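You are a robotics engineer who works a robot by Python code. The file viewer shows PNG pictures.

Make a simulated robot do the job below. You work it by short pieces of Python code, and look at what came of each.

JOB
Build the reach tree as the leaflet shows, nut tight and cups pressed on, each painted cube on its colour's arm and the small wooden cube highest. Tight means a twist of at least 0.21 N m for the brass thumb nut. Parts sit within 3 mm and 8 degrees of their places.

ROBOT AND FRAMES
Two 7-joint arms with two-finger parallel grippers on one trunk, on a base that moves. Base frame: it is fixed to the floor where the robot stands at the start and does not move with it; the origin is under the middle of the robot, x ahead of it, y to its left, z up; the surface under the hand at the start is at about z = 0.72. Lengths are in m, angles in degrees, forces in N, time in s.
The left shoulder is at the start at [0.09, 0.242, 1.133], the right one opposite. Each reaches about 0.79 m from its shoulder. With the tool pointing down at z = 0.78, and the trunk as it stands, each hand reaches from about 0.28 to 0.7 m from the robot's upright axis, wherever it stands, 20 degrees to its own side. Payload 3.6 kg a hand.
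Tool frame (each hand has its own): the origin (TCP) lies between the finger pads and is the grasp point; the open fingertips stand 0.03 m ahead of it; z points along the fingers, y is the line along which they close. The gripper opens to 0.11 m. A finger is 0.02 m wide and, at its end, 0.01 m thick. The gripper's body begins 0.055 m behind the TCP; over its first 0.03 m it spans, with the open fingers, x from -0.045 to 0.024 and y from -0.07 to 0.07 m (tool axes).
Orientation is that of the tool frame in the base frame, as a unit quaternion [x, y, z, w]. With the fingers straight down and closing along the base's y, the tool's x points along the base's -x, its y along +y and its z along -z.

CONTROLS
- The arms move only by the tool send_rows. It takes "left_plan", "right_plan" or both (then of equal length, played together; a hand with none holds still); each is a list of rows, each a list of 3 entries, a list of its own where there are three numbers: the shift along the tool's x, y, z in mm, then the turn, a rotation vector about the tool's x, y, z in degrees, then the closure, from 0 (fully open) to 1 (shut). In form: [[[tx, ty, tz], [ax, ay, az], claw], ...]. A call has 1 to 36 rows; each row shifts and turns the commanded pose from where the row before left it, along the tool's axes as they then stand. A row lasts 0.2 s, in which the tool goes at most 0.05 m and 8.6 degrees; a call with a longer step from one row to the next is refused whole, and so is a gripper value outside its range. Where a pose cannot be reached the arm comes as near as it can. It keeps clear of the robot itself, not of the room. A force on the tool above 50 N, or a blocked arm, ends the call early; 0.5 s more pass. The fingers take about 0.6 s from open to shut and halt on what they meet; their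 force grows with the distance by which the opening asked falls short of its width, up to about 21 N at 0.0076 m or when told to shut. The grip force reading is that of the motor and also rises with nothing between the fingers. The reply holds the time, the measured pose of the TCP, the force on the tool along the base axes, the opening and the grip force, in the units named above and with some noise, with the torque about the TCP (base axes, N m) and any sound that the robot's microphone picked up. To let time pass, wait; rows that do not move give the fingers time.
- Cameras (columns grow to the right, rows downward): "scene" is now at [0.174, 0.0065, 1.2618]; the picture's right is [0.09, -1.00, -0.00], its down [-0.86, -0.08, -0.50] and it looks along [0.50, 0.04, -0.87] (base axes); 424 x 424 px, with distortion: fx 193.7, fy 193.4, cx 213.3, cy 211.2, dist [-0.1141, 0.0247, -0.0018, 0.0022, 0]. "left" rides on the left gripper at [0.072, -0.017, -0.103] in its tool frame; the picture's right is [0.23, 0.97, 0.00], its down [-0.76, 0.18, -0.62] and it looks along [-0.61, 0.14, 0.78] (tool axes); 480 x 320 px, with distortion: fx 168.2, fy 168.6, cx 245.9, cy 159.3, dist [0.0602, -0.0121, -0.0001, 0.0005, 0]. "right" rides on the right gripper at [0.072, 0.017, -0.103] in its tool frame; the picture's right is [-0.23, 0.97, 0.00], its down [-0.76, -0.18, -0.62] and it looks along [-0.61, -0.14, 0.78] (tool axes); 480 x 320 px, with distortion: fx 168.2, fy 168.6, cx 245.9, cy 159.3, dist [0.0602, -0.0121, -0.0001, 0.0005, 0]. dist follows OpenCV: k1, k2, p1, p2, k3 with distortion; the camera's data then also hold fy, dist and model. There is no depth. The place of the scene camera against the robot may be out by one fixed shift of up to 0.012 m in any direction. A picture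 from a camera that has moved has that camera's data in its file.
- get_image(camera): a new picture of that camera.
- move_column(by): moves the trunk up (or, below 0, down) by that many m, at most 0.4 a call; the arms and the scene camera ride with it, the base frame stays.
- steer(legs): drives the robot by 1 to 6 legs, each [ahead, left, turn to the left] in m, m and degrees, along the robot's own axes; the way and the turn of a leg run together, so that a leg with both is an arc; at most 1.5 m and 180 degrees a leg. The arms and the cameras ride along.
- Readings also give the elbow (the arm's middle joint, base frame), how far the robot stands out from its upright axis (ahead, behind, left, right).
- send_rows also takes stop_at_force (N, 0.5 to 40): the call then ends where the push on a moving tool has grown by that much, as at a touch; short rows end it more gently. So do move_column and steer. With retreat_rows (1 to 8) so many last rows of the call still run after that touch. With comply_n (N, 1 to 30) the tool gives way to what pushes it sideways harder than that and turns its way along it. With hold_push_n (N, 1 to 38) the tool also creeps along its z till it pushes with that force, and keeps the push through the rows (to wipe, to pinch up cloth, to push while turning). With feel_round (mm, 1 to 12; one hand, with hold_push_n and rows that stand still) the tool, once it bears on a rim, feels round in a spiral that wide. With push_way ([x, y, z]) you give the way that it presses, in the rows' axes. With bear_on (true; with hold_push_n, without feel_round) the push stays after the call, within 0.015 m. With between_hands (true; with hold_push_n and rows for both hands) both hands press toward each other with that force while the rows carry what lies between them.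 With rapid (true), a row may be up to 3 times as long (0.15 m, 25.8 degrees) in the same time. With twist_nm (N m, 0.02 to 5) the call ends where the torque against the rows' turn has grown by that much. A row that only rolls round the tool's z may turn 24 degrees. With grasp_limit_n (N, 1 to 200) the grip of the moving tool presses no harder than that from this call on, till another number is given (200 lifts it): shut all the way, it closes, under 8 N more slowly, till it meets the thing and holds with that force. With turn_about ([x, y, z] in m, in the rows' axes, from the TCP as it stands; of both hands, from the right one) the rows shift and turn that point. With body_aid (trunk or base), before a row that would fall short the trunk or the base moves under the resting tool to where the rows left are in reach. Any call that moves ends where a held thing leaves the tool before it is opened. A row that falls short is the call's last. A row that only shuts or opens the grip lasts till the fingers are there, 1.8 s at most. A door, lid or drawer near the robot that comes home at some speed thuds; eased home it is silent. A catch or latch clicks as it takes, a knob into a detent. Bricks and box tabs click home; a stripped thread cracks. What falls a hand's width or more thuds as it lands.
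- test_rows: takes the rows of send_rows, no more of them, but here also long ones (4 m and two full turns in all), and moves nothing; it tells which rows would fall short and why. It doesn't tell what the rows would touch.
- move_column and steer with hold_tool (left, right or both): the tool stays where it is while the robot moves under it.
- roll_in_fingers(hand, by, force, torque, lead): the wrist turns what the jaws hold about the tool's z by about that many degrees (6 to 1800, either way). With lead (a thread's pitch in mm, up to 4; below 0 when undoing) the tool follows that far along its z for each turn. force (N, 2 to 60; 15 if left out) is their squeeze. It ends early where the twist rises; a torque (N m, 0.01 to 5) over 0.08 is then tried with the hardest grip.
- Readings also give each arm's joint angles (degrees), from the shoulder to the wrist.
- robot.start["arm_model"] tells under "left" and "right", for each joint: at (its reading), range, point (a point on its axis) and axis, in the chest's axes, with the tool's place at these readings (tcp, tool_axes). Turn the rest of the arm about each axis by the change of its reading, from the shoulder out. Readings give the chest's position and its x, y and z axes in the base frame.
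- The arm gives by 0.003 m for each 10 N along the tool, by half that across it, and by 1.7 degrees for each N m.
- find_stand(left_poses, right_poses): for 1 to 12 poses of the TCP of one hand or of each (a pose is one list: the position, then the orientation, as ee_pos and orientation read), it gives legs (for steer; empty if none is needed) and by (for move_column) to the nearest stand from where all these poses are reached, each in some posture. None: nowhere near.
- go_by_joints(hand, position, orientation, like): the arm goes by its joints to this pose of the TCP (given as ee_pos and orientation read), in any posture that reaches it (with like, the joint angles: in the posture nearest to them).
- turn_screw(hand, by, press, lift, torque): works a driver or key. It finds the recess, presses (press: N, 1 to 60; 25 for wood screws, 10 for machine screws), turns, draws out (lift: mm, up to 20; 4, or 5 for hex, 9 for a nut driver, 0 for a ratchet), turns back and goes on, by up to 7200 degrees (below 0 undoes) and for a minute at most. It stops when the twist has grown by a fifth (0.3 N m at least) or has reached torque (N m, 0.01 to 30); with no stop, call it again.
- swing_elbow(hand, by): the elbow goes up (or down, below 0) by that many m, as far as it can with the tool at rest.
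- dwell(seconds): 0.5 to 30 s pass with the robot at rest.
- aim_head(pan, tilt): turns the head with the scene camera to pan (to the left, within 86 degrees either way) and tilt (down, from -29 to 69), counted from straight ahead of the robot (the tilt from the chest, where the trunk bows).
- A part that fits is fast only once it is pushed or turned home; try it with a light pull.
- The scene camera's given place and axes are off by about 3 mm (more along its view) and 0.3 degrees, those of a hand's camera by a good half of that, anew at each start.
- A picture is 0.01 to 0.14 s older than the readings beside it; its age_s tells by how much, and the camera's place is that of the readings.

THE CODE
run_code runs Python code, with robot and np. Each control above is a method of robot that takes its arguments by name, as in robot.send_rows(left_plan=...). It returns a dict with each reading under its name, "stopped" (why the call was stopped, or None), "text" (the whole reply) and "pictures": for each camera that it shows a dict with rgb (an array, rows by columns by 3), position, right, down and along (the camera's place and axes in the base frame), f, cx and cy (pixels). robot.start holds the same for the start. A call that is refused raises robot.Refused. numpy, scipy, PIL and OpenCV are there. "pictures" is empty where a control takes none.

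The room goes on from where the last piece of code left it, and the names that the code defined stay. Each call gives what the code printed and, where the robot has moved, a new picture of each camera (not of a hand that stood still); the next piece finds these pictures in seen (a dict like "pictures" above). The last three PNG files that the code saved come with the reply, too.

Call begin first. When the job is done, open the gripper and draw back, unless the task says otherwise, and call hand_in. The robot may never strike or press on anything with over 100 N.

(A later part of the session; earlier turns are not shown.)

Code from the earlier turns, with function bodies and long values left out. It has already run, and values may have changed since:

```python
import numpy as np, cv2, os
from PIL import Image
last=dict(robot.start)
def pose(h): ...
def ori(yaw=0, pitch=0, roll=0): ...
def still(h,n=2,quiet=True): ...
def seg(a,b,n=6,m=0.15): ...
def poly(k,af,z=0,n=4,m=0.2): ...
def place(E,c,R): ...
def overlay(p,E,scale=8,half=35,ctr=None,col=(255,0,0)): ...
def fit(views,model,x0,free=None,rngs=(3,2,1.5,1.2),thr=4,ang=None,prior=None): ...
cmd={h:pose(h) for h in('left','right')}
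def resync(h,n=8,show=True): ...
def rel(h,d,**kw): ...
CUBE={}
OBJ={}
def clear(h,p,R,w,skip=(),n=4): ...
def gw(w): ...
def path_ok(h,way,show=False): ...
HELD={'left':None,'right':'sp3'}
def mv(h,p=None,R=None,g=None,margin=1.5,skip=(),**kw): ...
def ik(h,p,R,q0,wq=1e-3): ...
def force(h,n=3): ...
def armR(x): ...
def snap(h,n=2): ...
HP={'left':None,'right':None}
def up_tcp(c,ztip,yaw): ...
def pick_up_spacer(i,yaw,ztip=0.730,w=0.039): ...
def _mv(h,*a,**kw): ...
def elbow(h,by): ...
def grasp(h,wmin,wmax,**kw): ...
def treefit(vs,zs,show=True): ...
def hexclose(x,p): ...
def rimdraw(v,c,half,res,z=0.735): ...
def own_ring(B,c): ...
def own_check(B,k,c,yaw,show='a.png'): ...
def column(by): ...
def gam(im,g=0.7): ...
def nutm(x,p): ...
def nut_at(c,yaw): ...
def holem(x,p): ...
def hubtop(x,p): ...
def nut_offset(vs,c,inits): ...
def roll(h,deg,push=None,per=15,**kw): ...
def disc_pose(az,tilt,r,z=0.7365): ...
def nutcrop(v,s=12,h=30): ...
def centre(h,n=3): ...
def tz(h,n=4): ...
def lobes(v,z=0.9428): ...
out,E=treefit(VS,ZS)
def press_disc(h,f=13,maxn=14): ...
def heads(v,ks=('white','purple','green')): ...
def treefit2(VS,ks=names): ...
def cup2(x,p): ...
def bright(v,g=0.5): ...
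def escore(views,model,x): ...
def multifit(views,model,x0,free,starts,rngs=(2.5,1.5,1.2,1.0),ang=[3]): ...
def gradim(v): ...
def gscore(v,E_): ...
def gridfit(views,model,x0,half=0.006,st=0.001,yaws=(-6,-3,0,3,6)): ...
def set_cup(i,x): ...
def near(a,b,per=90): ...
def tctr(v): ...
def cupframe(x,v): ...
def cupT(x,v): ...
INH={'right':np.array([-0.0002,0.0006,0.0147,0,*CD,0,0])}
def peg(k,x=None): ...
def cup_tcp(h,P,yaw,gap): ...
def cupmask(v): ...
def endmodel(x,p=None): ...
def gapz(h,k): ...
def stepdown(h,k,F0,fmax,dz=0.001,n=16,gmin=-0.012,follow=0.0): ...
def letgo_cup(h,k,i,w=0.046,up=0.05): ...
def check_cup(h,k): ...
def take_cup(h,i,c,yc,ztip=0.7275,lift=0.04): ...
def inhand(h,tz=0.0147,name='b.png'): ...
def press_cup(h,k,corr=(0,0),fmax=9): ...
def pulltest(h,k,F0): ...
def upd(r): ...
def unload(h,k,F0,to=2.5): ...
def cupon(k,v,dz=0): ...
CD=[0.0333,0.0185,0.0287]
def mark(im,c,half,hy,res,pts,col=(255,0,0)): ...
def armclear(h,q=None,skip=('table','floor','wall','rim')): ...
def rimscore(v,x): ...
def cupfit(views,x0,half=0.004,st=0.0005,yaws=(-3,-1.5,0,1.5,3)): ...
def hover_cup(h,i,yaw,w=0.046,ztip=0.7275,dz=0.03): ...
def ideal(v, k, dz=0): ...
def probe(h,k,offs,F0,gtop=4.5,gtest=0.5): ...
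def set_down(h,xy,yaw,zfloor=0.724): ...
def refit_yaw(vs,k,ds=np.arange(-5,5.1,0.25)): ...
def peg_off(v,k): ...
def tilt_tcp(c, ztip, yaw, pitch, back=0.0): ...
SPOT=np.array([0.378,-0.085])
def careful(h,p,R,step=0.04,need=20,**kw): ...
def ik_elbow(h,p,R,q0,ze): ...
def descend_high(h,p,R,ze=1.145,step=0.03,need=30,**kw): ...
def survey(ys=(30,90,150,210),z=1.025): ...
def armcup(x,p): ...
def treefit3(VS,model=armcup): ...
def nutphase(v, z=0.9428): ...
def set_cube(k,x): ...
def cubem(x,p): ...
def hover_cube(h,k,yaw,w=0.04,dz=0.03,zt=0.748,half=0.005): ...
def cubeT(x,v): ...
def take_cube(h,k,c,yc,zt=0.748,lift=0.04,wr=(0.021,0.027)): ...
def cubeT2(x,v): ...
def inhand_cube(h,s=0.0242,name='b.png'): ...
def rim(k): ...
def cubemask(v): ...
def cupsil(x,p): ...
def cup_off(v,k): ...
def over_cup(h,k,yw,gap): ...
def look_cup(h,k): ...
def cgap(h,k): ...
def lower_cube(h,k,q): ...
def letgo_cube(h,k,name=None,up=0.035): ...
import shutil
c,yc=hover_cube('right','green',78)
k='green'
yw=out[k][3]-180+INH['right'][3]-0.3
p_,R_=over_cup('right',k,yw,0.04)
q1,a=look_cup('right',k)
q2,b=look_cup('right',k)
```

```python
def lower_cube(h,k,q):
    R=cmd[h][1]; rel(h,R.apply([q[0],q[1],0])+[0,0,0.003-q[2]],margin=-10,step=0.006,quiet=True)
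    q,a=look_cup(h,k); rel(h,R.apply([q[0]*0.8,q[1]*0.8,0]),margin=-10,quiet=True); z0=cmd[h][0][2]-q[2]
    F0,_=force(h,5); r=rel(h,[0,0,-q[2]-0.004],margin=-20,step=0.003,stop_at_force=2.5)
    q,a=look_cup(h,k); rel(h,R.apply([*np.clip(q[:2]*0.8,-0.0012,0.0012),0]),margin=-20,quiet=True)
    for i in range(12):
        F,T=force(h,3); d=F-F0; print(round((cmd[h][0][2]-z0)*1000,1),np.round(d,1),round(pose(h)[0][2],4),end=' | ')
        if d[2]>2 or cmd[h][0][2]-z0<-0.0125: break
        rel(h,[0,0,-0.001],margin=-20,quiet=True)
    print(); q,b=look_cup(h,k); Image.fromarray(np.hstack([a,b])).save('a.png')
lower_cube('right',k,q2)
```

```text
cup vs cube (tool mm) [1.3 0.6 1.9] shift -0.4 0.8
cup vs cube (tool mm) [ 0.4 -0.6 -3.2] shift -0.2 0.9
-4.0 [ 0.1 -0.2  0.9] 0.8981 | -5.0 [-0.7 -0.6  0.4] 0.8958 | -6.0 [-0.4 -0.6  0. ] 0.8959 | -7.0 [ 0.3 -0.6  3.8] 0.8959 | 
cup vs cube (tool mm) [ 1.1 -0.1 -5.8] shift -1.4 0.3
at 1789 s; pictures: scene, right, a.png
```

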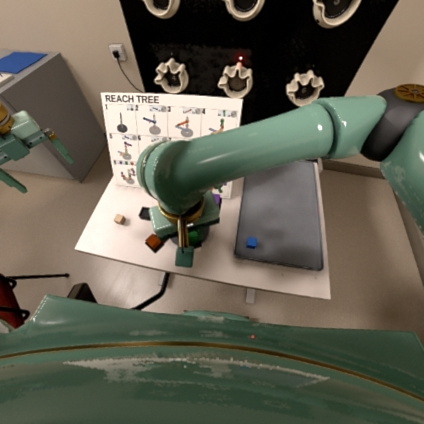

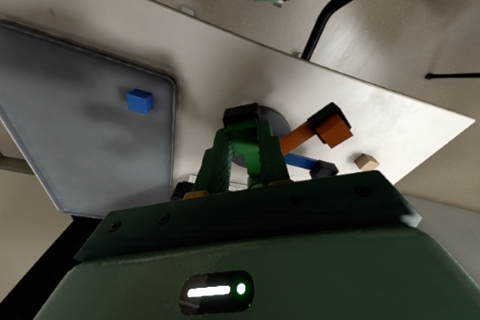

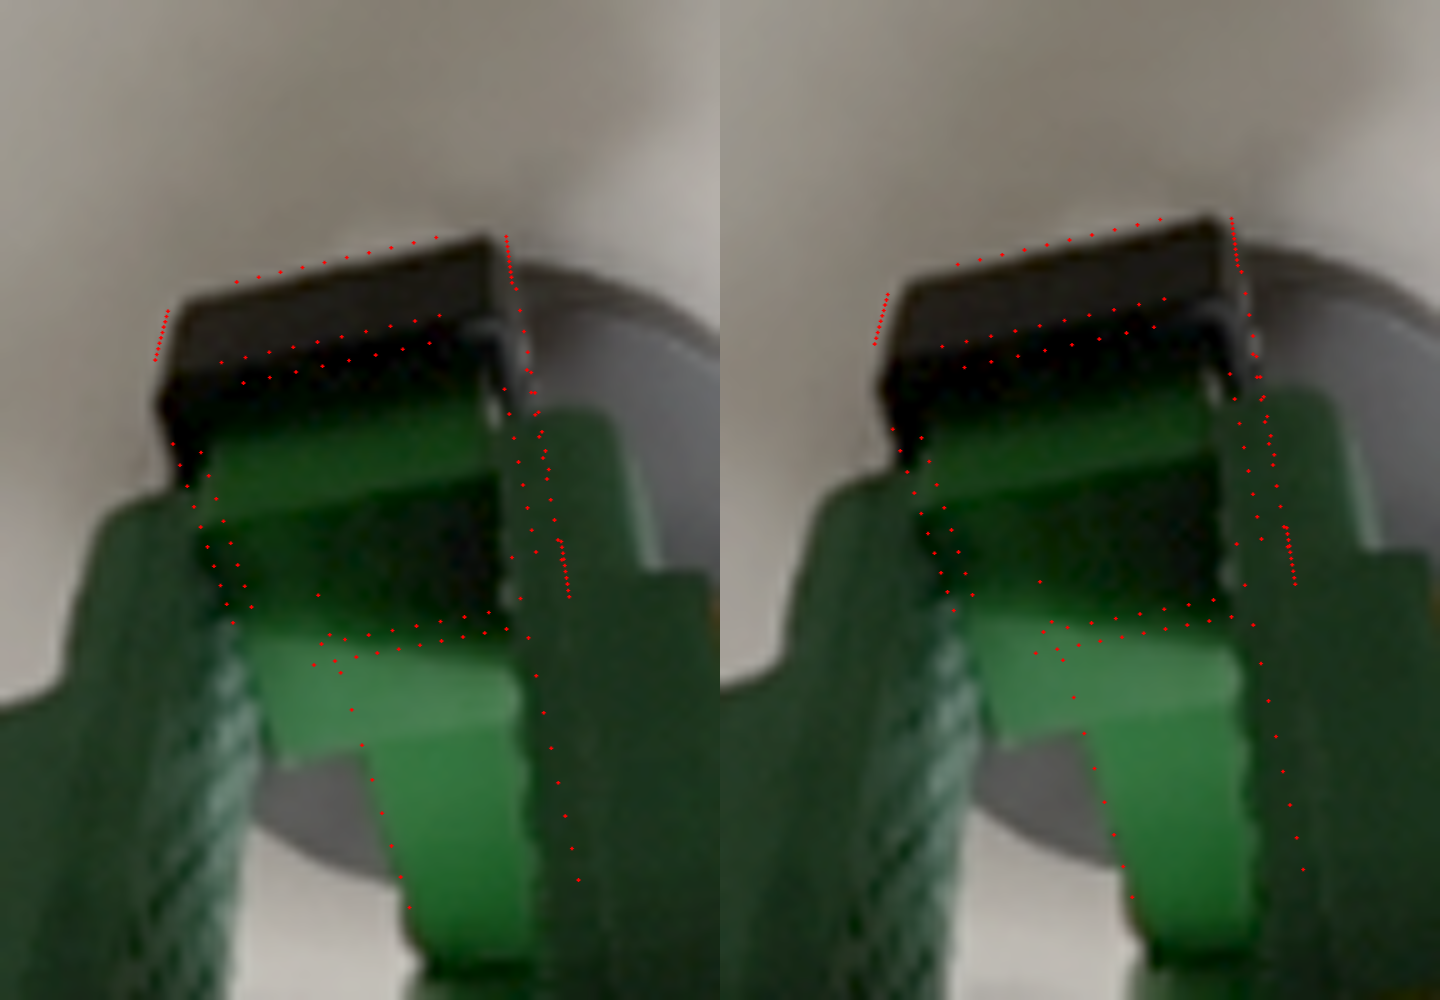

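```python
rel('right',[0,0,0.0006],margin=-20); letgo_cube('right',k); shutil.copy('a.png','b.png')
careful('right',np.r_[cmd['right'][0][:2],1.01],cmd['right'][1],0.06); mv('right',[0.38,-0.15,1.01],ori(60,0)); mv('right',[0.42,-0.42,0.95],ori(85,0))
mv('left',g=gw(0.04))
careful('left',[0.38,0.28,1.05],ori(150,0),0.08); careful('left',[0.36,0.10,1.05],ori(100,0),0.06); careful('left',[0.376,-0.084,1.02],ori(85,0),0.06)
still('left',1); resync('left',2)
CUBE['blue'][:2]=[0.376,-0.083]; set_cube('blue',CUBE['blue'])
p_,R_=up_tcp(CUBE['blue'],0.739,85)
descend_high('left',p_+[0,0,0.03],R_)
c,yc=hover_cube('left','blue',85)
```

```text
cube-cup(model) [0.6 3.3] yaw -1.1 0.12
(1633.9, 'heard: snap')
right [0.3225 0.0695 1.0083] [(213, 'nut'), (217, 'post')] [0.3935, -0.2145, 1.2105] [115.1, -0.2, -88.8, 110.0, 135.9, -104.6, 118.0]
left t 1800.2 p [0.4035 0.3759 1.0034] yaw/tilt [-156.8   -0.3   -0.3] F [0.1, 0.2, 0.8] T [0.01, -0.01, 0.01] w 0.0401 gf 0.1 stop None
   err [3.5 2.6 0.1] [ 0.4 -0.2 -0.2]
left [0.3825 0.283  1.0492] [(282, 'nut'), (287, 'post')] [0.2113, 0.5177, 1.2184] [142.3, 66.4, -113.1, 129.1, -105.8, 112.2, -6.7]
left [0.3617 0.1014 1.0482] [(241, 'nut'), (243, 'post')] [0.3294, 0.3867, 1.2715] [133.8, 32.8, -100.9, 126.6, -93.4, 96.5, -20.2]
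left t 1806.9 p [0.3663 0.0578 1.0415] yaw/tilt [96.3 -0.3 -0.1] F [1.0, 0.5, 0.1] T [-0.03, 0.01, -0.02] w 0.0401 gf 0.1 stop None
   err [ 2.3  3.8 -1. ] [-0.3 -0.2  0.1]
left t 1808.5 p [ 0.3758 -0.0365  1.0281] yaw/tilt [88.7  0.2  0.1] F [0.2, -0.1, -0.4] T [0.01, 0.05, 0.01] w 0.0401 gf 0.1 stop None
   err [3.8 1.5 0.6] [ 0.2  0.1 -0. ]
left t 1809.4 p [ 0.3798 -0.0807  1.0199] yaw/tilt [85.2  0.1 -0.2] F [-0.2, -0.1, -0.9] T [0.0, 0.01, 0.0] w 0.0401 gf 0.0 stop None
   err [ 3.8  3.3 -0.1] [ 0.1 -0.2  0.2]
left [ 0.3798 -0.0807  1.0199] [(238, 'nut'), (240, 'post')] [0.3755, 0.201, 1.2578] [126.6, -1.6, -98.9, 97.6, -94.0, 93.3, -28.1]
resync left 2 [3.8 2.4 0.2] [ 0.16 -0.08  0.09]
[ 0.3783 -0.0823  0.9889] (214, 'nut') (215, 'nut') [0.3813, 0.2021, 1.2403] [123.6, -2.2, -101.1, 98.9, -96.3, 90.2, -25.2]
[ 0.3784 -0.0841  0.9599] (191, 'nut') (191, 'nut') [0.3876, 0.1965, 1.226] [120.5, -3.1, -103.5, 99.5, -98.7, 87.2, -22.5]
[ 0.3758 -0.0811  0.9291] (167, 'nut') (166, 'nut') [0.3893, 0.1937, 1.2081] [117.3, -3.7, -106.1, 100.2, -101.2, 84.2, -19.8]
[ 0.3764 -0.0839  0.9013] (144, 'nut') (144, 'nut') [0.3954, 0.1891, 1.1864] [114.2, -4.7, -108.6, 99.4, -103.5, 81.7, -18.1]
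[ 0.376  -0.0828  0.8692] (121, 'cube_purple') (120, 'cube_purple') [0.3986, 0.184, 1.1695] [110.8, -5.6, -111.5, 98.4, -106.1, 78.9, -16.3]
[ 0.377  -0.0829  0.8388] (95, 'cube_purple') (95, 'cube_purple') [0.3948, 0.1779, 1.1502] [107.4, -6.8, -114.1, 96.4, -108.2, 76.6, -15.2]
[ 0.3758 -0.0839  0.8084] (70, 'cube_purple') (70, 'cube_purple') [0.3996, 0.1731, 1.1299] [103.9, -8.0, -116.7, 93.9, -110.3, 74.2, -14.3]
elbow [0.3934, 0.1596, 1.1577] [109.0, -10.8, -121.9, 94.0, -102.2, 66.3, -12.1] [ 1.6 -1.4 -2.4]
[ 0.3765 -0.0833  0.7969] (66, 'cube_purple') (66, 'cube_purple') [0.3903, 0.1583, 1.1471] [107.6, -11.2, -122.8, 93.2, -103.0, 65.6, -11.7]
yaw 85.0 [(8.0, 'fing', 'cube_blue'), (11.5, 'fing', 'rim'), (15.2, 'fing', 'floor')]
resync left 3 [ 0.9 -0.6 -2.2] [ 0.02 -0.24  0.22]
[ 0.3762 -0.083   0.748  -3.2117  0.024 ] 0.14 0.72 size 0.024 cmd frame [ 0.3764 -0.0826  0.7478]
at 1818 s; pictures: scene, right, left, b.png, a.png
```

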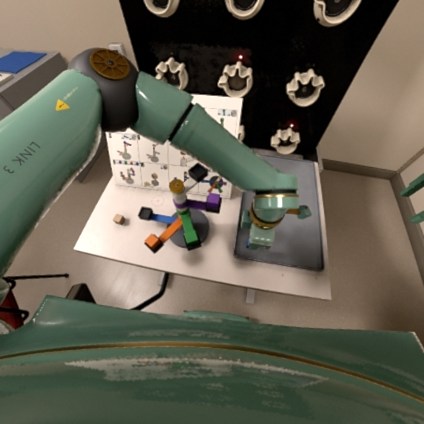

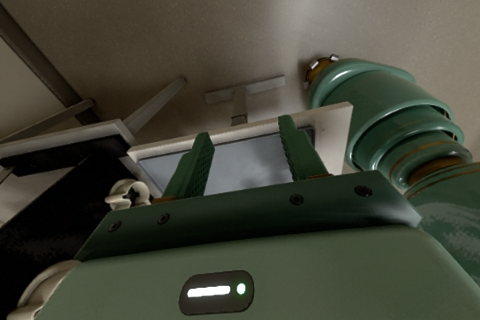

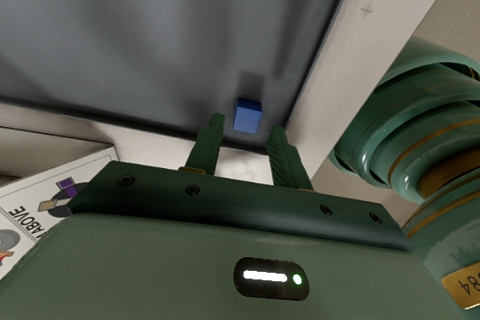

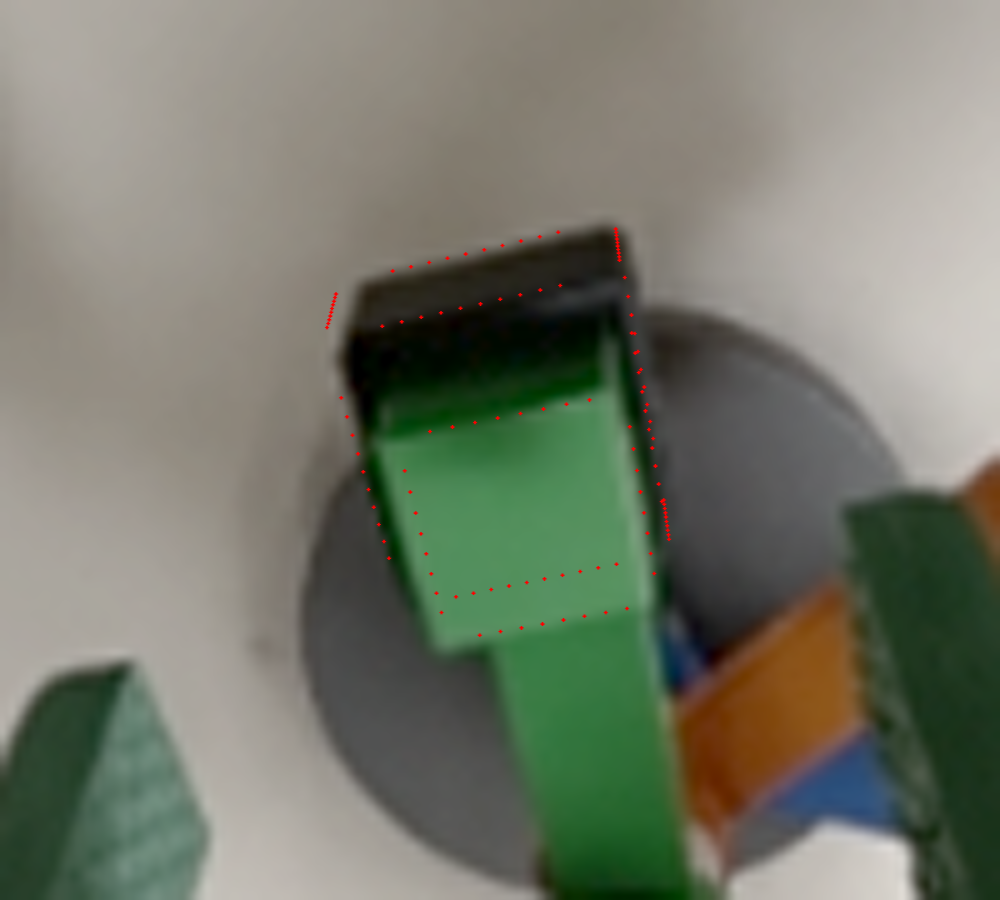

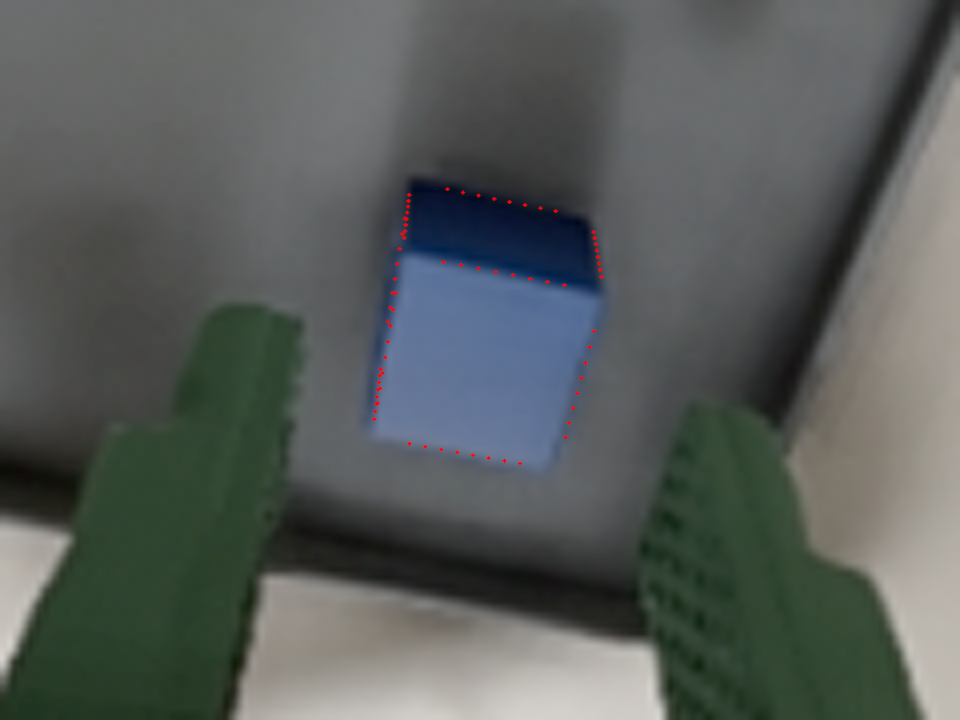

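```python
q,e=ik('left',np.r_[c[:2],0.769],ori(86,0),np.array(last['left_joint angles'])); print(armclear('left',q)); assert armclear('left',q)[0][0]>30
take_cube('left','blue',c,-3.8); print(armclear('left')); inhand_cube('left')
careful('left',[0.375,-0.086,1.04],cmd['left'][1],0.06)
k='blue'; yw=out[k][3]+180+INH['left'][3]
careful('left',[0.37,0.10,1.05],ori(140,0),0.06); careful('left',[0.41,0.26,1.0],ori(200,0),0.06)
p_,R_=over_cup('left',k,yw,0.04)
careful('left',np.r_[p_[:2],0.96],R_,0.06); careful('left',p_,R_,0.05); still('left',2); resync('left',2); mv('left',p_,R_)
q1,a=look_cup('left',k); rel('left',R_.apply([q1[0],q1[1],0])+[0,0,-0.03],step=0.015); q2,b=look_cup('left',k); print(armclear('left'))
Image.fromarray(np.hstack([a,b])).save('a.png')
```

```text
[(43, 'cube_purple'), (52, 'cup3')]
left t 1820.8 p [ 0.376  -0.0837  0.7701] yaw/tilt [86.  -0.1  0.2] F [-0.2, 0.6, 0.9] T [-0.02, -0.03, 0.03] w 0.0241 gf 21.0 stop None
   err [-0.4 -1.1  1.1] [-0.1  0.2 -0.2]
(array([ 1.1,  0.4, -0.2]), array([ 0.  ,  0.  , -0.01]))
left t 1822.5 p [ 0.3754 -0.0828  0.8131] yaw/tilt [86.  -0.1  0.2] F [-0.3, 0.9, 0.0] T [-0.05, -0.03, -0.03] w 0.0241 gf 21.4 stop None
   err [-1.  -0.2  4.1] [-0.1  0.2 -0.2]
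0.0241
[(76, 'cube_purple'), (86, 'cup3')]
in hand [-0.4  0.  21. ] 0.8 0.23 1.0
left [ 0.3754 -0.0859  1.0407] [(264, 'nut'), (266, 'post')] [0.3617, 0.1982, 1.2881] [132.5, -2.6, -101.0, 96.2, -86.2, 90.5, -28.8]
left [0.3711 0.1024 1.0519] [(244, 'nut'), (245, 'post')] [0.3195, 0.3849, 1.2948] [138.6, 32.1, -106.6, 124.7, -88.6, 91.4, 17.5]
left t 1832.9 p [0.3995 0.2094 1.0144] yaw/tilt [179.7   0.2   0. ] F [-0.6, 0.1, -0.3] T [0.02, 0.03, 0.02] w 0.0241 gf 20.8 stop None
   err [ 2.8  2.7 -2.3] [-0.   0.2 -0.3]
left [0.4116 0.263  0.9998] [(227, 'nut'), (233, 'post')] [0.2446, 0.496, 1.2334] [139.2, 58.5, -122.9, 125.6, -103.1, 95.5, 51.2]
left t 1836.8 p [0.4285 0.2363 0.9581] yaw/tilt [-95.4   0.3  -0.2] F [0.6, 0.1, -0.2] T [0.01, 0.0, 0.0] w 0.0241 gf 20.2 stop None
   err [ 2.4  2.9 -1.9] [-0.2  0.3 -0.2]
left [0.4285 0.2363 0.9581] [(180, 'nut'), (185, 'post')] [0.279, 0.475, 1.216] [130.0, 53.2, -119.8, 123.2, -105.5, 90.3, 122.2]
left [0.4273 0.2343 0.8655] [(101, 'nut'), (110, 'post')] [0.3013, 0.4729, 1.1704] [117.5, 51.2, -123.9, 122.1, -114.8, 78.6, 130.7]
resync left 2 [ 1.   0.9 -0.4] [-0.35  0.3  -0.2 ]
cup vs cube (tool mm) [ 0.2 -1.1 39.6] shift -0.7 0.1
cup vs cube (tool mm) [-0.1  0.9  9.8] shift 0.2 -0.3
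[(79, 'nut'), (89, 'post')]
at 1842 s; pictures: scene, left, b.png, a.png
```

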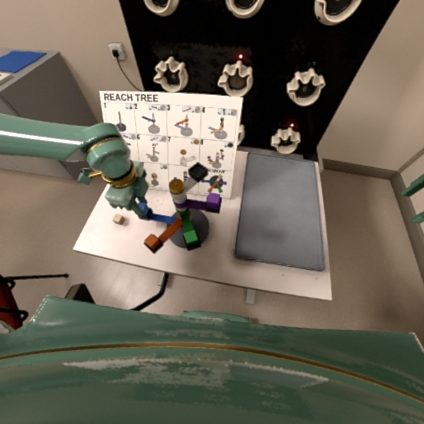

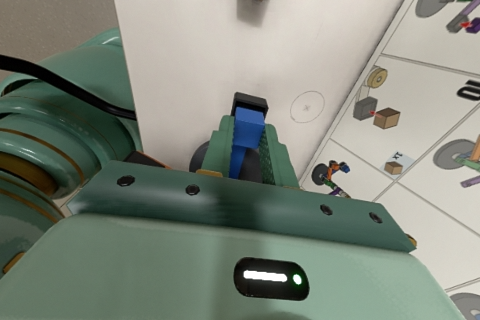

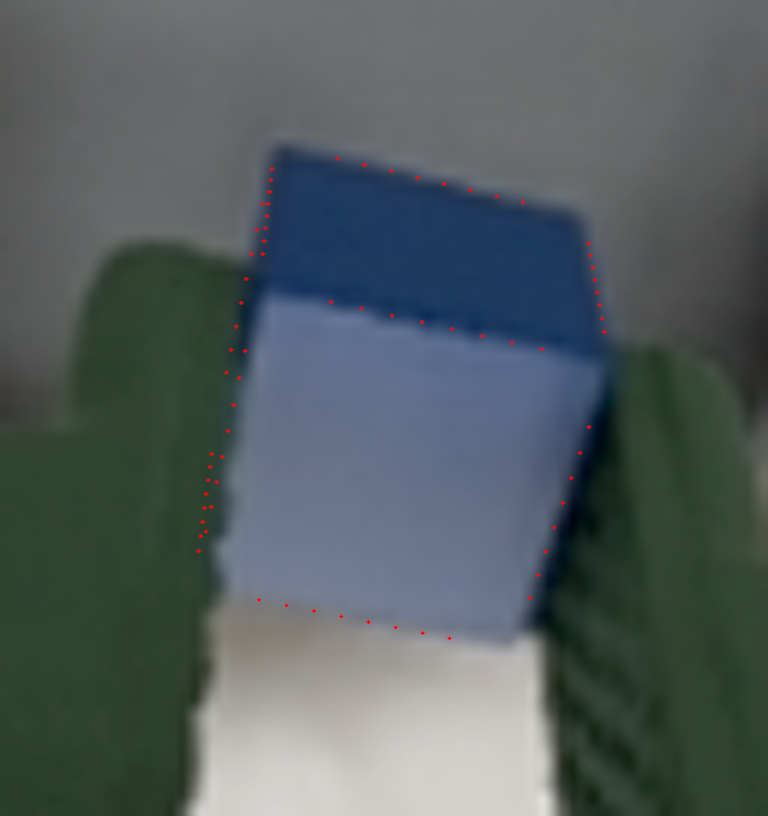

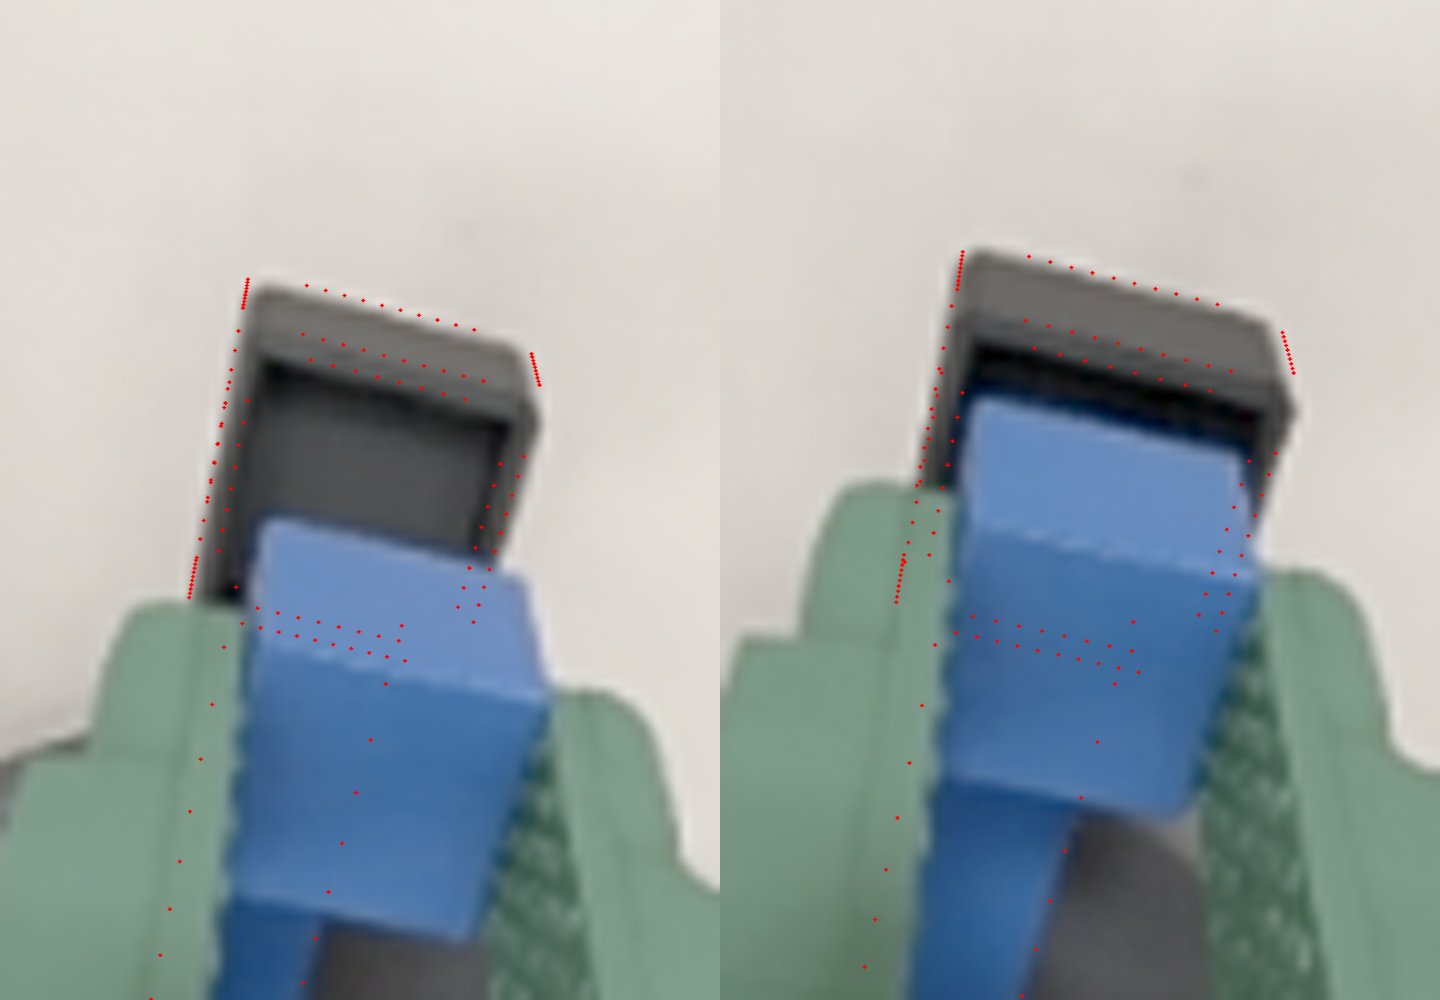

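```python
lower_cube('left',k,q2)
```

```text
cup vs cube (tool mm) [-0.2 -1.   4.1] shift -0.2 -0.7
cup vs cube (tool mm) [-0.4 -1.5 -4.1] shift -1.7 -0.5
-4.0 [-0.5 -0.5  1.6] 0.8211 | -5.0 [-1.2  0.1  3.4] 0.8211 | 
cup vs cube (tool mm) [ 0.  -0.1 -4.9] shift -0.9 -0.7
at 1851 s; pictures: scene, left, a.png
```

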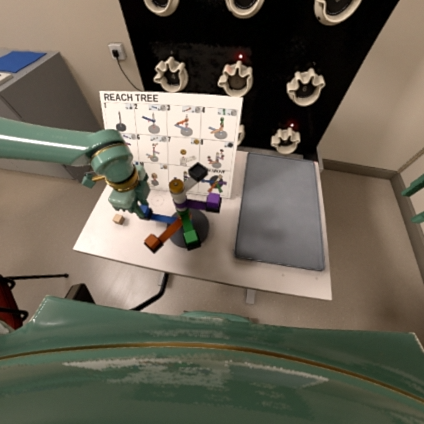

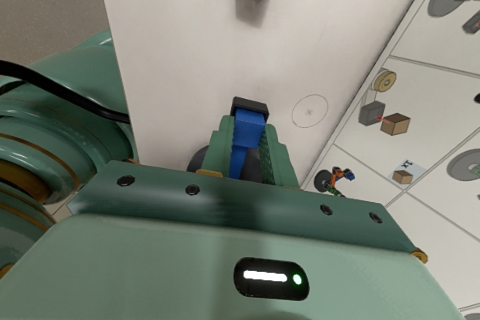

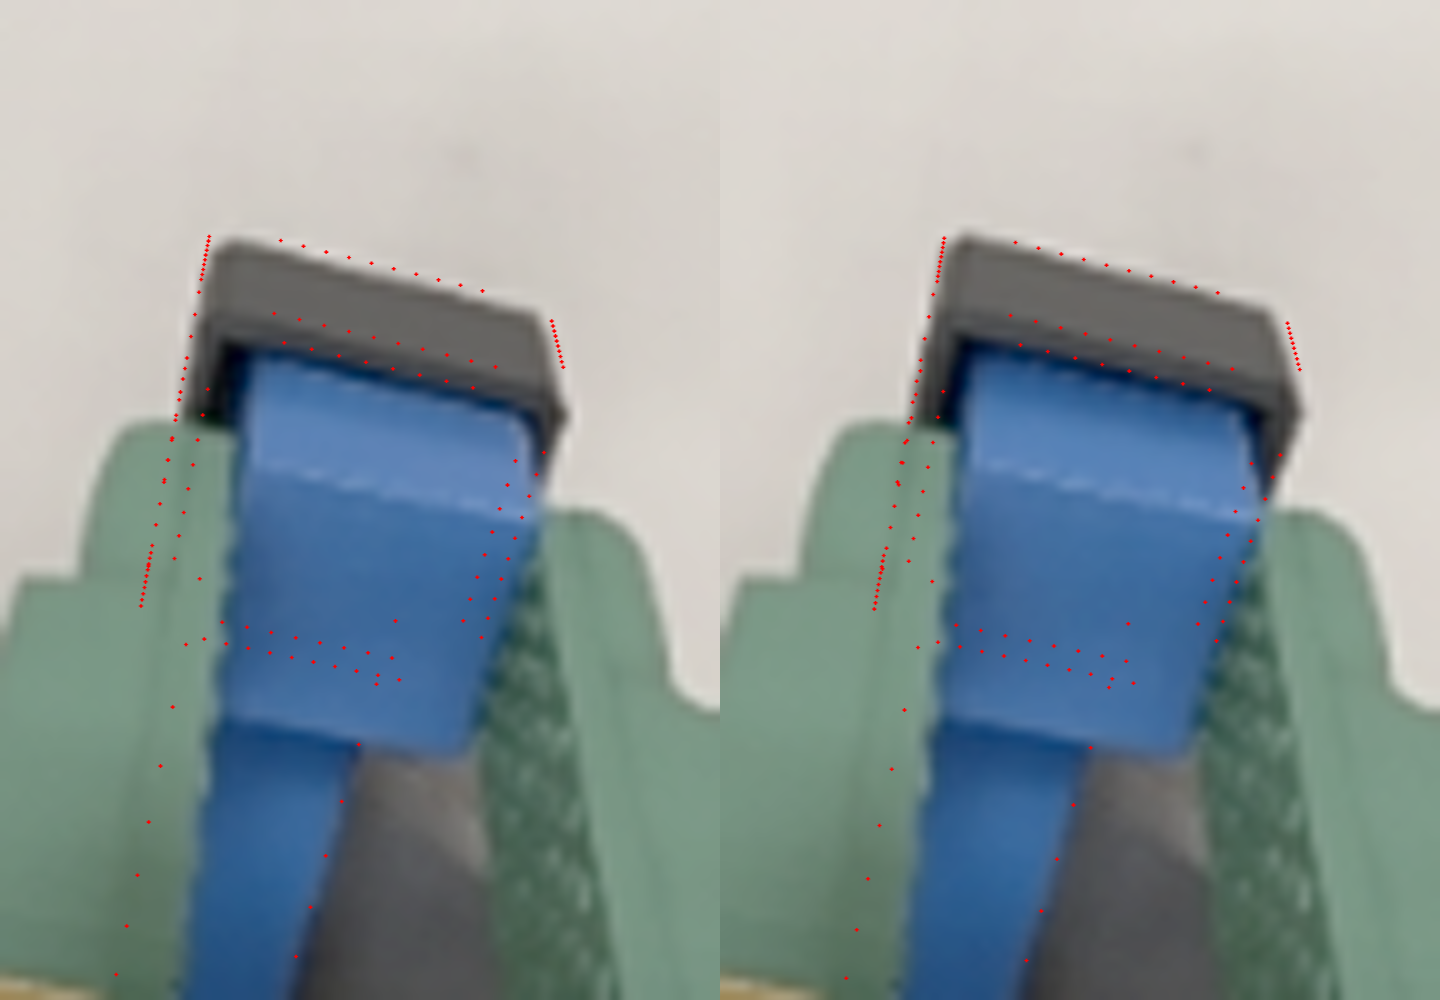

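```python
rel('left',[0,0,0.0006],margin=-20); letgo_cube('left',k); shutil.copy('a.png','b.png')
print(OBJ['wood'])
careful('left',[0.42,0.27,0.90],cmd['left'][1],0.06); mv('left',g=0.0)
VW=[]
for y in (250,190,130):
    mv('left',[0.418,0.335,0.83],ori(y,0),quiet=True); still('left',1); resync('left',2,False); VW.append(snap('left',3))
best=None
for yw_ in range(0,90,10):
    x,s=gridfit(VW,cubem,np.array([0.418,0.331,0.7445,yw_,0.024]),0.006,0.0015,(0,))
    if best is None or s>best[0]: best=(s,x)
x,e,g=fit(VW,cubem,best[1],range(5),rngs=(3,2,1.5,1),ang=[3]); print(x,e,g); CUBE['wood']=x
Image.fromarray(np.hstack([gam(overlay(v,cubem(x,v),8,30,ctr=x[:3]),0.9) for v in VW])).save('a.png')
```

```text
cube-cup(model) [-0.5 -2.4] yaw 1.0 0.08
(1633.9, 'heard: snap')
[('b', array([0.418, 0.331]), 0, 0.018, 0.018, 0.7215, 0.747)]
left [0.4213 0.2701 0.9004] [(151, 'nut'), (160, 'post')] [0.266, 0.499, 1.1817] [122.9, 59.0, -124.1, 124.3, -114.1, 84.4, 122.6]
[ 0.4165  0.3344  0.7448 79.2065  0.0245] 0.13205233718987383 0.6770833333333334
at 1866 s; pictures: scene, left, b.png, a.png
```

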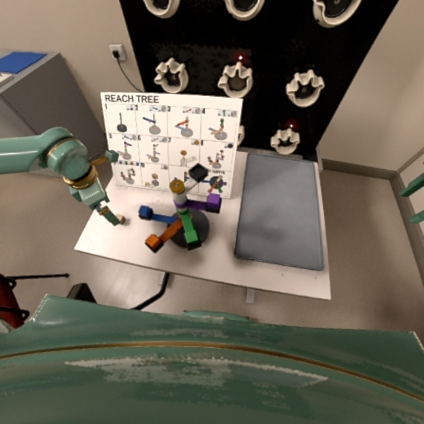

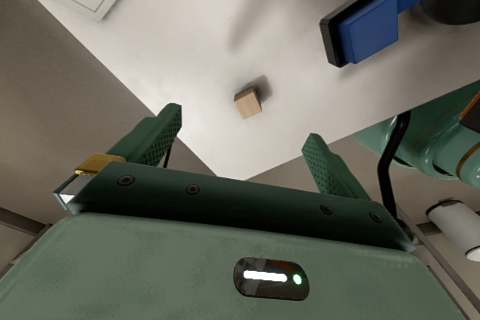

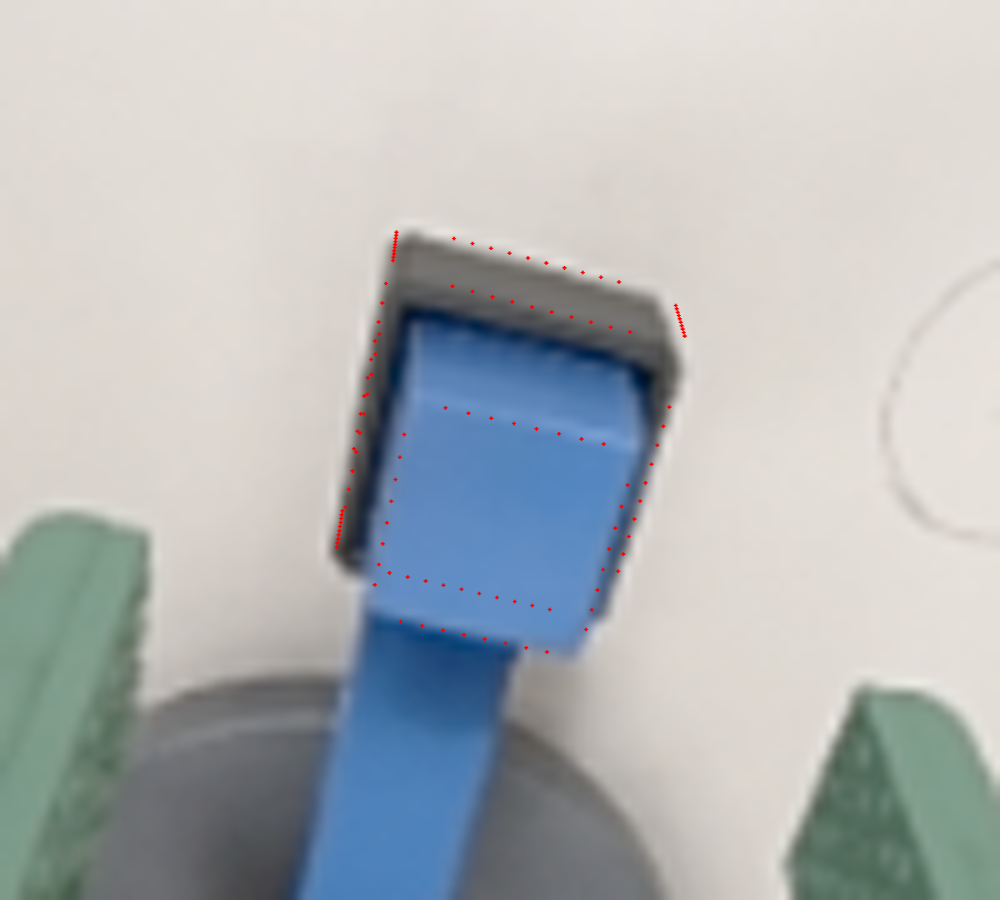

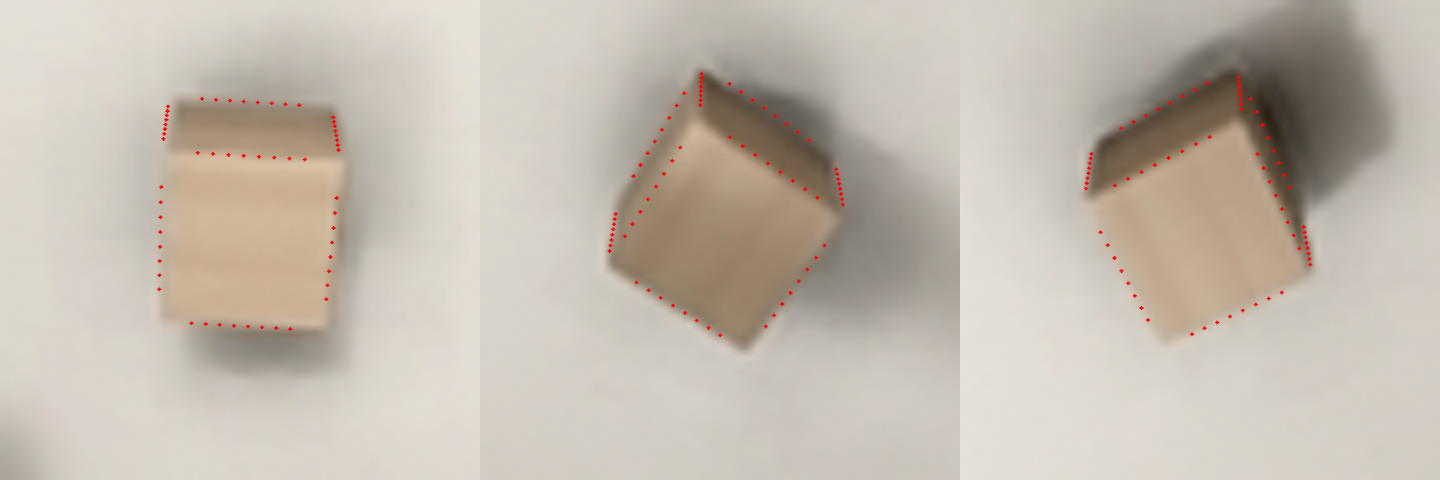

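```python
del OBJ['wood']; CUBE['wood'][4]=0.024; set_cube('wood',CUBE['wood'])
mv('left',[0.417,0.334,0.82],ori(169,0),g=gw(0.04))
c,yc=hover_cube('left','wood',169,zt=0.7447,half=0.003)
take_cube('left','wood',c,yc,zt=0.7447); inhand_cube('left')
k='white'; yw=out[k][3]-180+INH['left'][3]
p_,R_=over_cup('left',k,yw,0.04); p2,_=over_cup('left',k,yw,-0.009)
print(p_,path_ok('left',[(np.array([0.42,0.30,1.04]),R_),(np.r_[p_[:2],1.04],R_),(p2,R_)],True),clear('left',p2,R_,0.06,('cup1','cube_wood','white'),3))
careful('left',[0.42,0.31,1.04],R_,0.08); careful('left',np.r_[p_[:2],1.04],R_,0.06); mv('left',p_,R_); still('left',2); resync('left',2); mv('left',p_,R_)
q1,a=look_cup('left',k); rel('left',R_.apply([q1[0],q1[1],0])+[0,0,-0.03],step=0.015); q2,b=look_cup('left',k); print(armclear('left'))
Image.fromarray(np.hstack([a,b])).save('a.png')
```

```text
yaw 169.2 [(8.0, 'fing', 'cube_wood'), (15.2, 'fing', 'table'), (28.0, 'body', 'cube_blue')]
resync left 3 [ 0.  -0.4  0.4] [0.16 0.07 0.04]
[ 0.4177  0.3343  0.7447 79.1541  0.024 ] 0.3 0.74 size 0.0245 cmd frame [0.4177 0.3347 0.7448]
left t 1872.8 p [0.4191 0.3342 0.7646] yaw/tilt [169.6   0.1   0.2] F [-1.2, 0.1, 0.0] T [0.0, -0.01, -0.01] w 0.0239 gf 21.0 stop None
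   err [ 1.4 -0.5 -1.1] [-0.2  0.1  0.4]
(array([-0.6, -0.1,  0.9]), array([0.03, 0.04, 0.  ]))
0.0239
in hand [-1.2  0.  21. ] 0.3 0.13 1.0
[0.4658 0.0691 1.0184] True [(31.3, 'fing', 'cube_purple'), (37.1, 'load', 'nut'), (41.4, 'load', 'cube_purple')]
left [0.4184 0.3102 1.0408] [(287, 'nut'), (293, 'post')] [0.219, 0.5173, 1.2023] [137.6, 67.0, -111.2, 120.7, -110.1, 114.4, -22.7]
left [0.4644 0.0696 1.0379] [(233, 'nut'), (234, 'post')] [0.3678, 0.3437, 1.2397] [123.6, 24.2, -98.7, 102.3, -103.1, 104.3, 6.6]
resync left 2 [-0.1  0.9 -0.9] [-0.13 -0.2   0.3 ]
cup vs cube (tool mm) [ 4.4  1.5 40.7] shift 3.9 -3.8
cup vs cube (tool mm) [-5.2  0.2 10.9] shift -0.7 -1.7
[(187, 'nut'), (188, 'post')]
at 1887 s; pictures: scene, left, b.png, a.png
```

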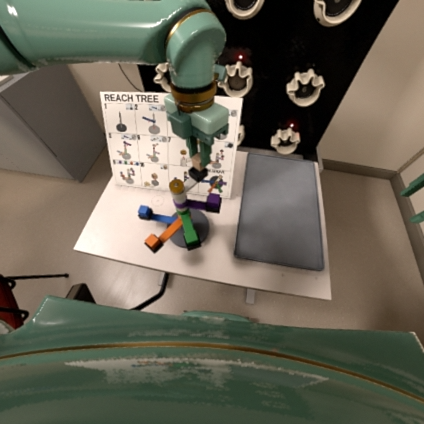

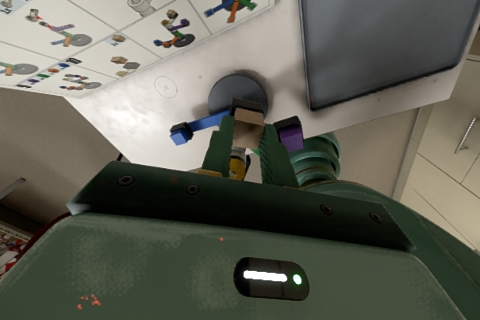

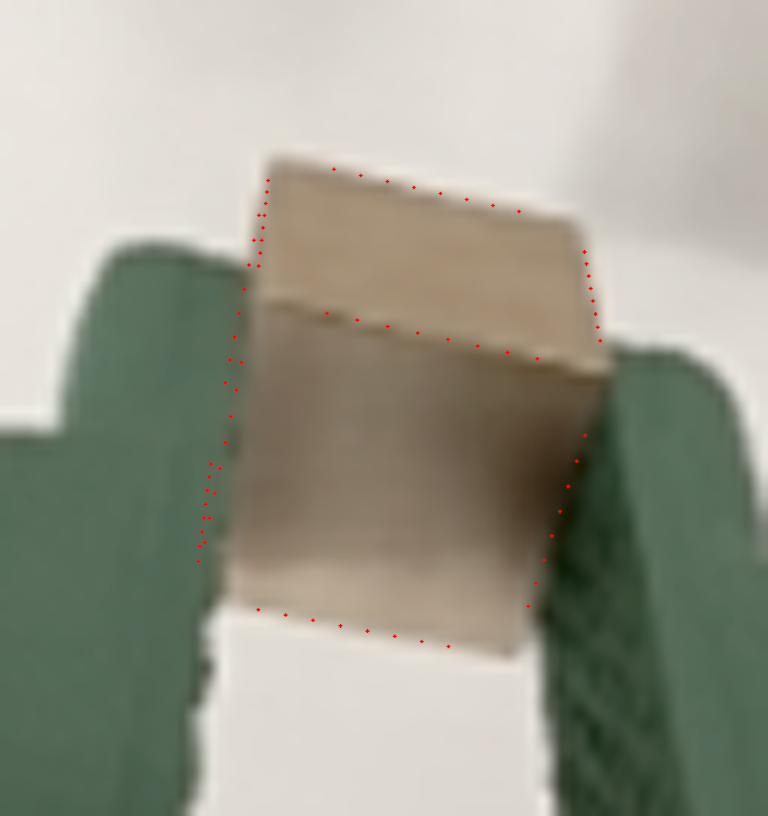

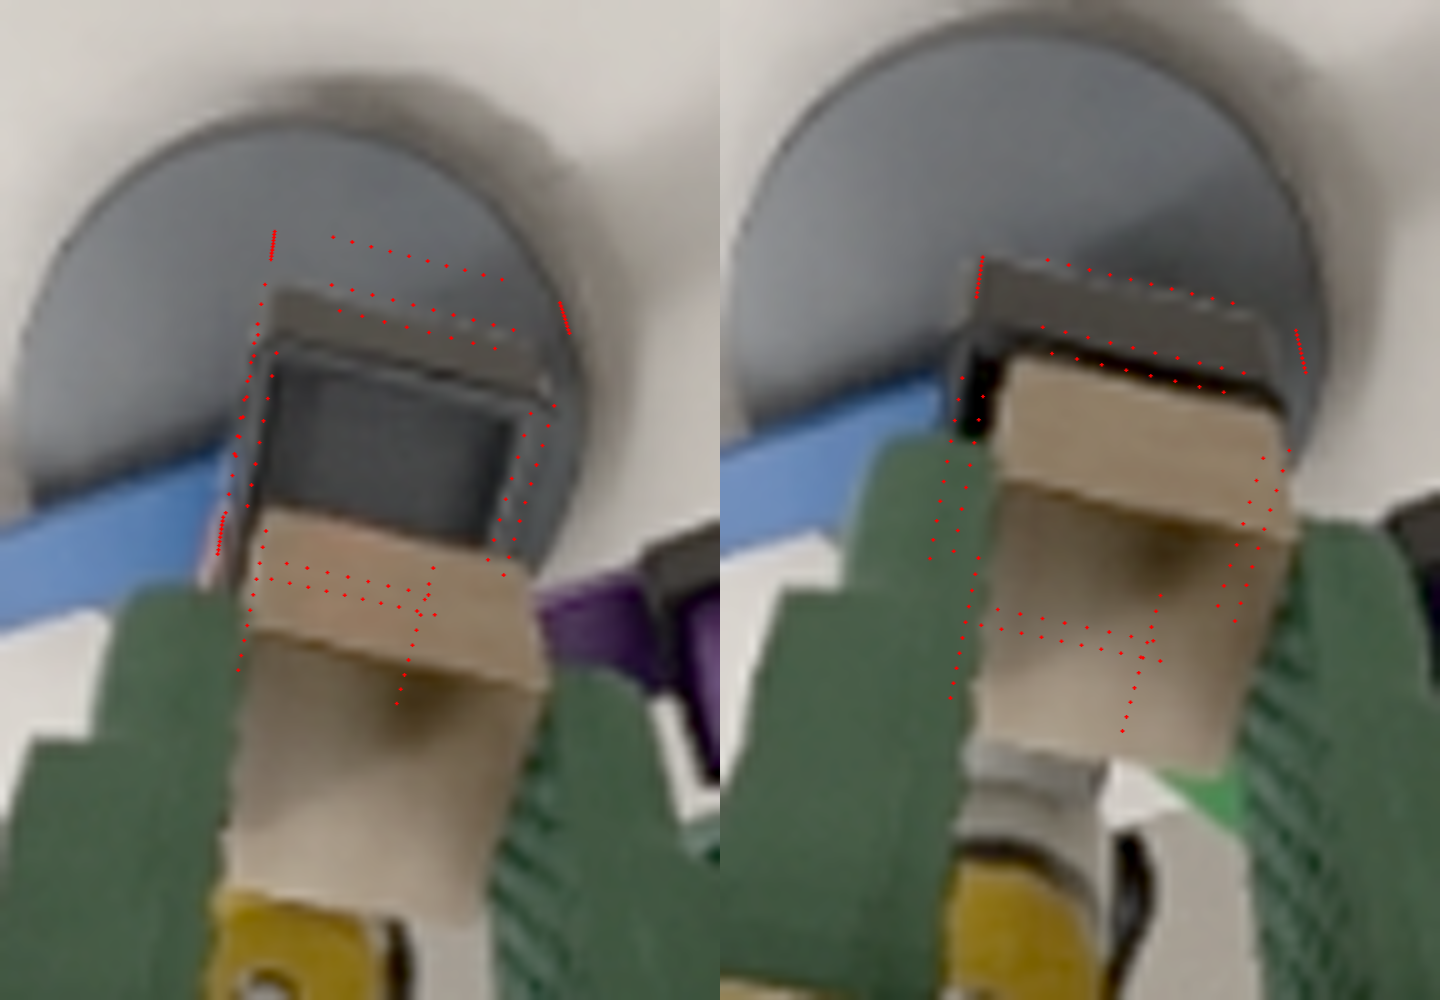

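```python
def cup_off(v,k,half=0.0016):
    t=INH[v['hand']]; x0=np.r_[rim(k),out[k][3],CD]; Ln=out[k][6]
    beam=place(np.vstack([seg([0.026,s*0.011,-0.012],[Ln-0.018,s*0.011,-0.012],10,0.03) for s in(-1,1)]),out[k][:3],armR(out[k]))
    E0=np.vstack([cupsil(x0,v),place(poly(4,CD[2],0,8,0.2),x0[:3],x0[3]),beam]); best=[]
    for a in np.arange(-half,half+1e-5,0.0002):
        for b in np.arange(-half,half+1e-5,0.0002): best.append((gscore(v,E0+[a,b,0,0,0,0]),a,b))
    best.sort(reverse=True); _,a,b=np.mean(best[:3],0); C=x0[:3]+[a,b,0]
    q=v['R0'].inv().apply(C-v['p0'])-[t[0],t[1],t[2]+t[5]]; print('cup vs cube (tool mm)',np.round(q*1000,1),'shift',round(a*1000,1),round(b*1000,1))
    return q,E0+[a,b,0,0,0,0]
rel('left',R_.apply([-0.005,-0.0015,0])+[0,0,0.015],step=0.01); q1,a=look_cup('left',k)
rel('left',R_.apply([q1[0]*0.7,q1[1]*0.7,0])+[0,0,-0.02],step=0.01); q2,b=look_cup('left',k)
Image.fromarray(np.hstack([a,b])).save('a.png')
```

```text
cup vs cube (tool mm) [-0.3  1.1 25.8] shift -0.9 -1.5
cup vs cube (tool mm) [0.4 0.9 6.4] shift -0.2 -1.6
at 1891 s; pictures: scene, left, a.png
```

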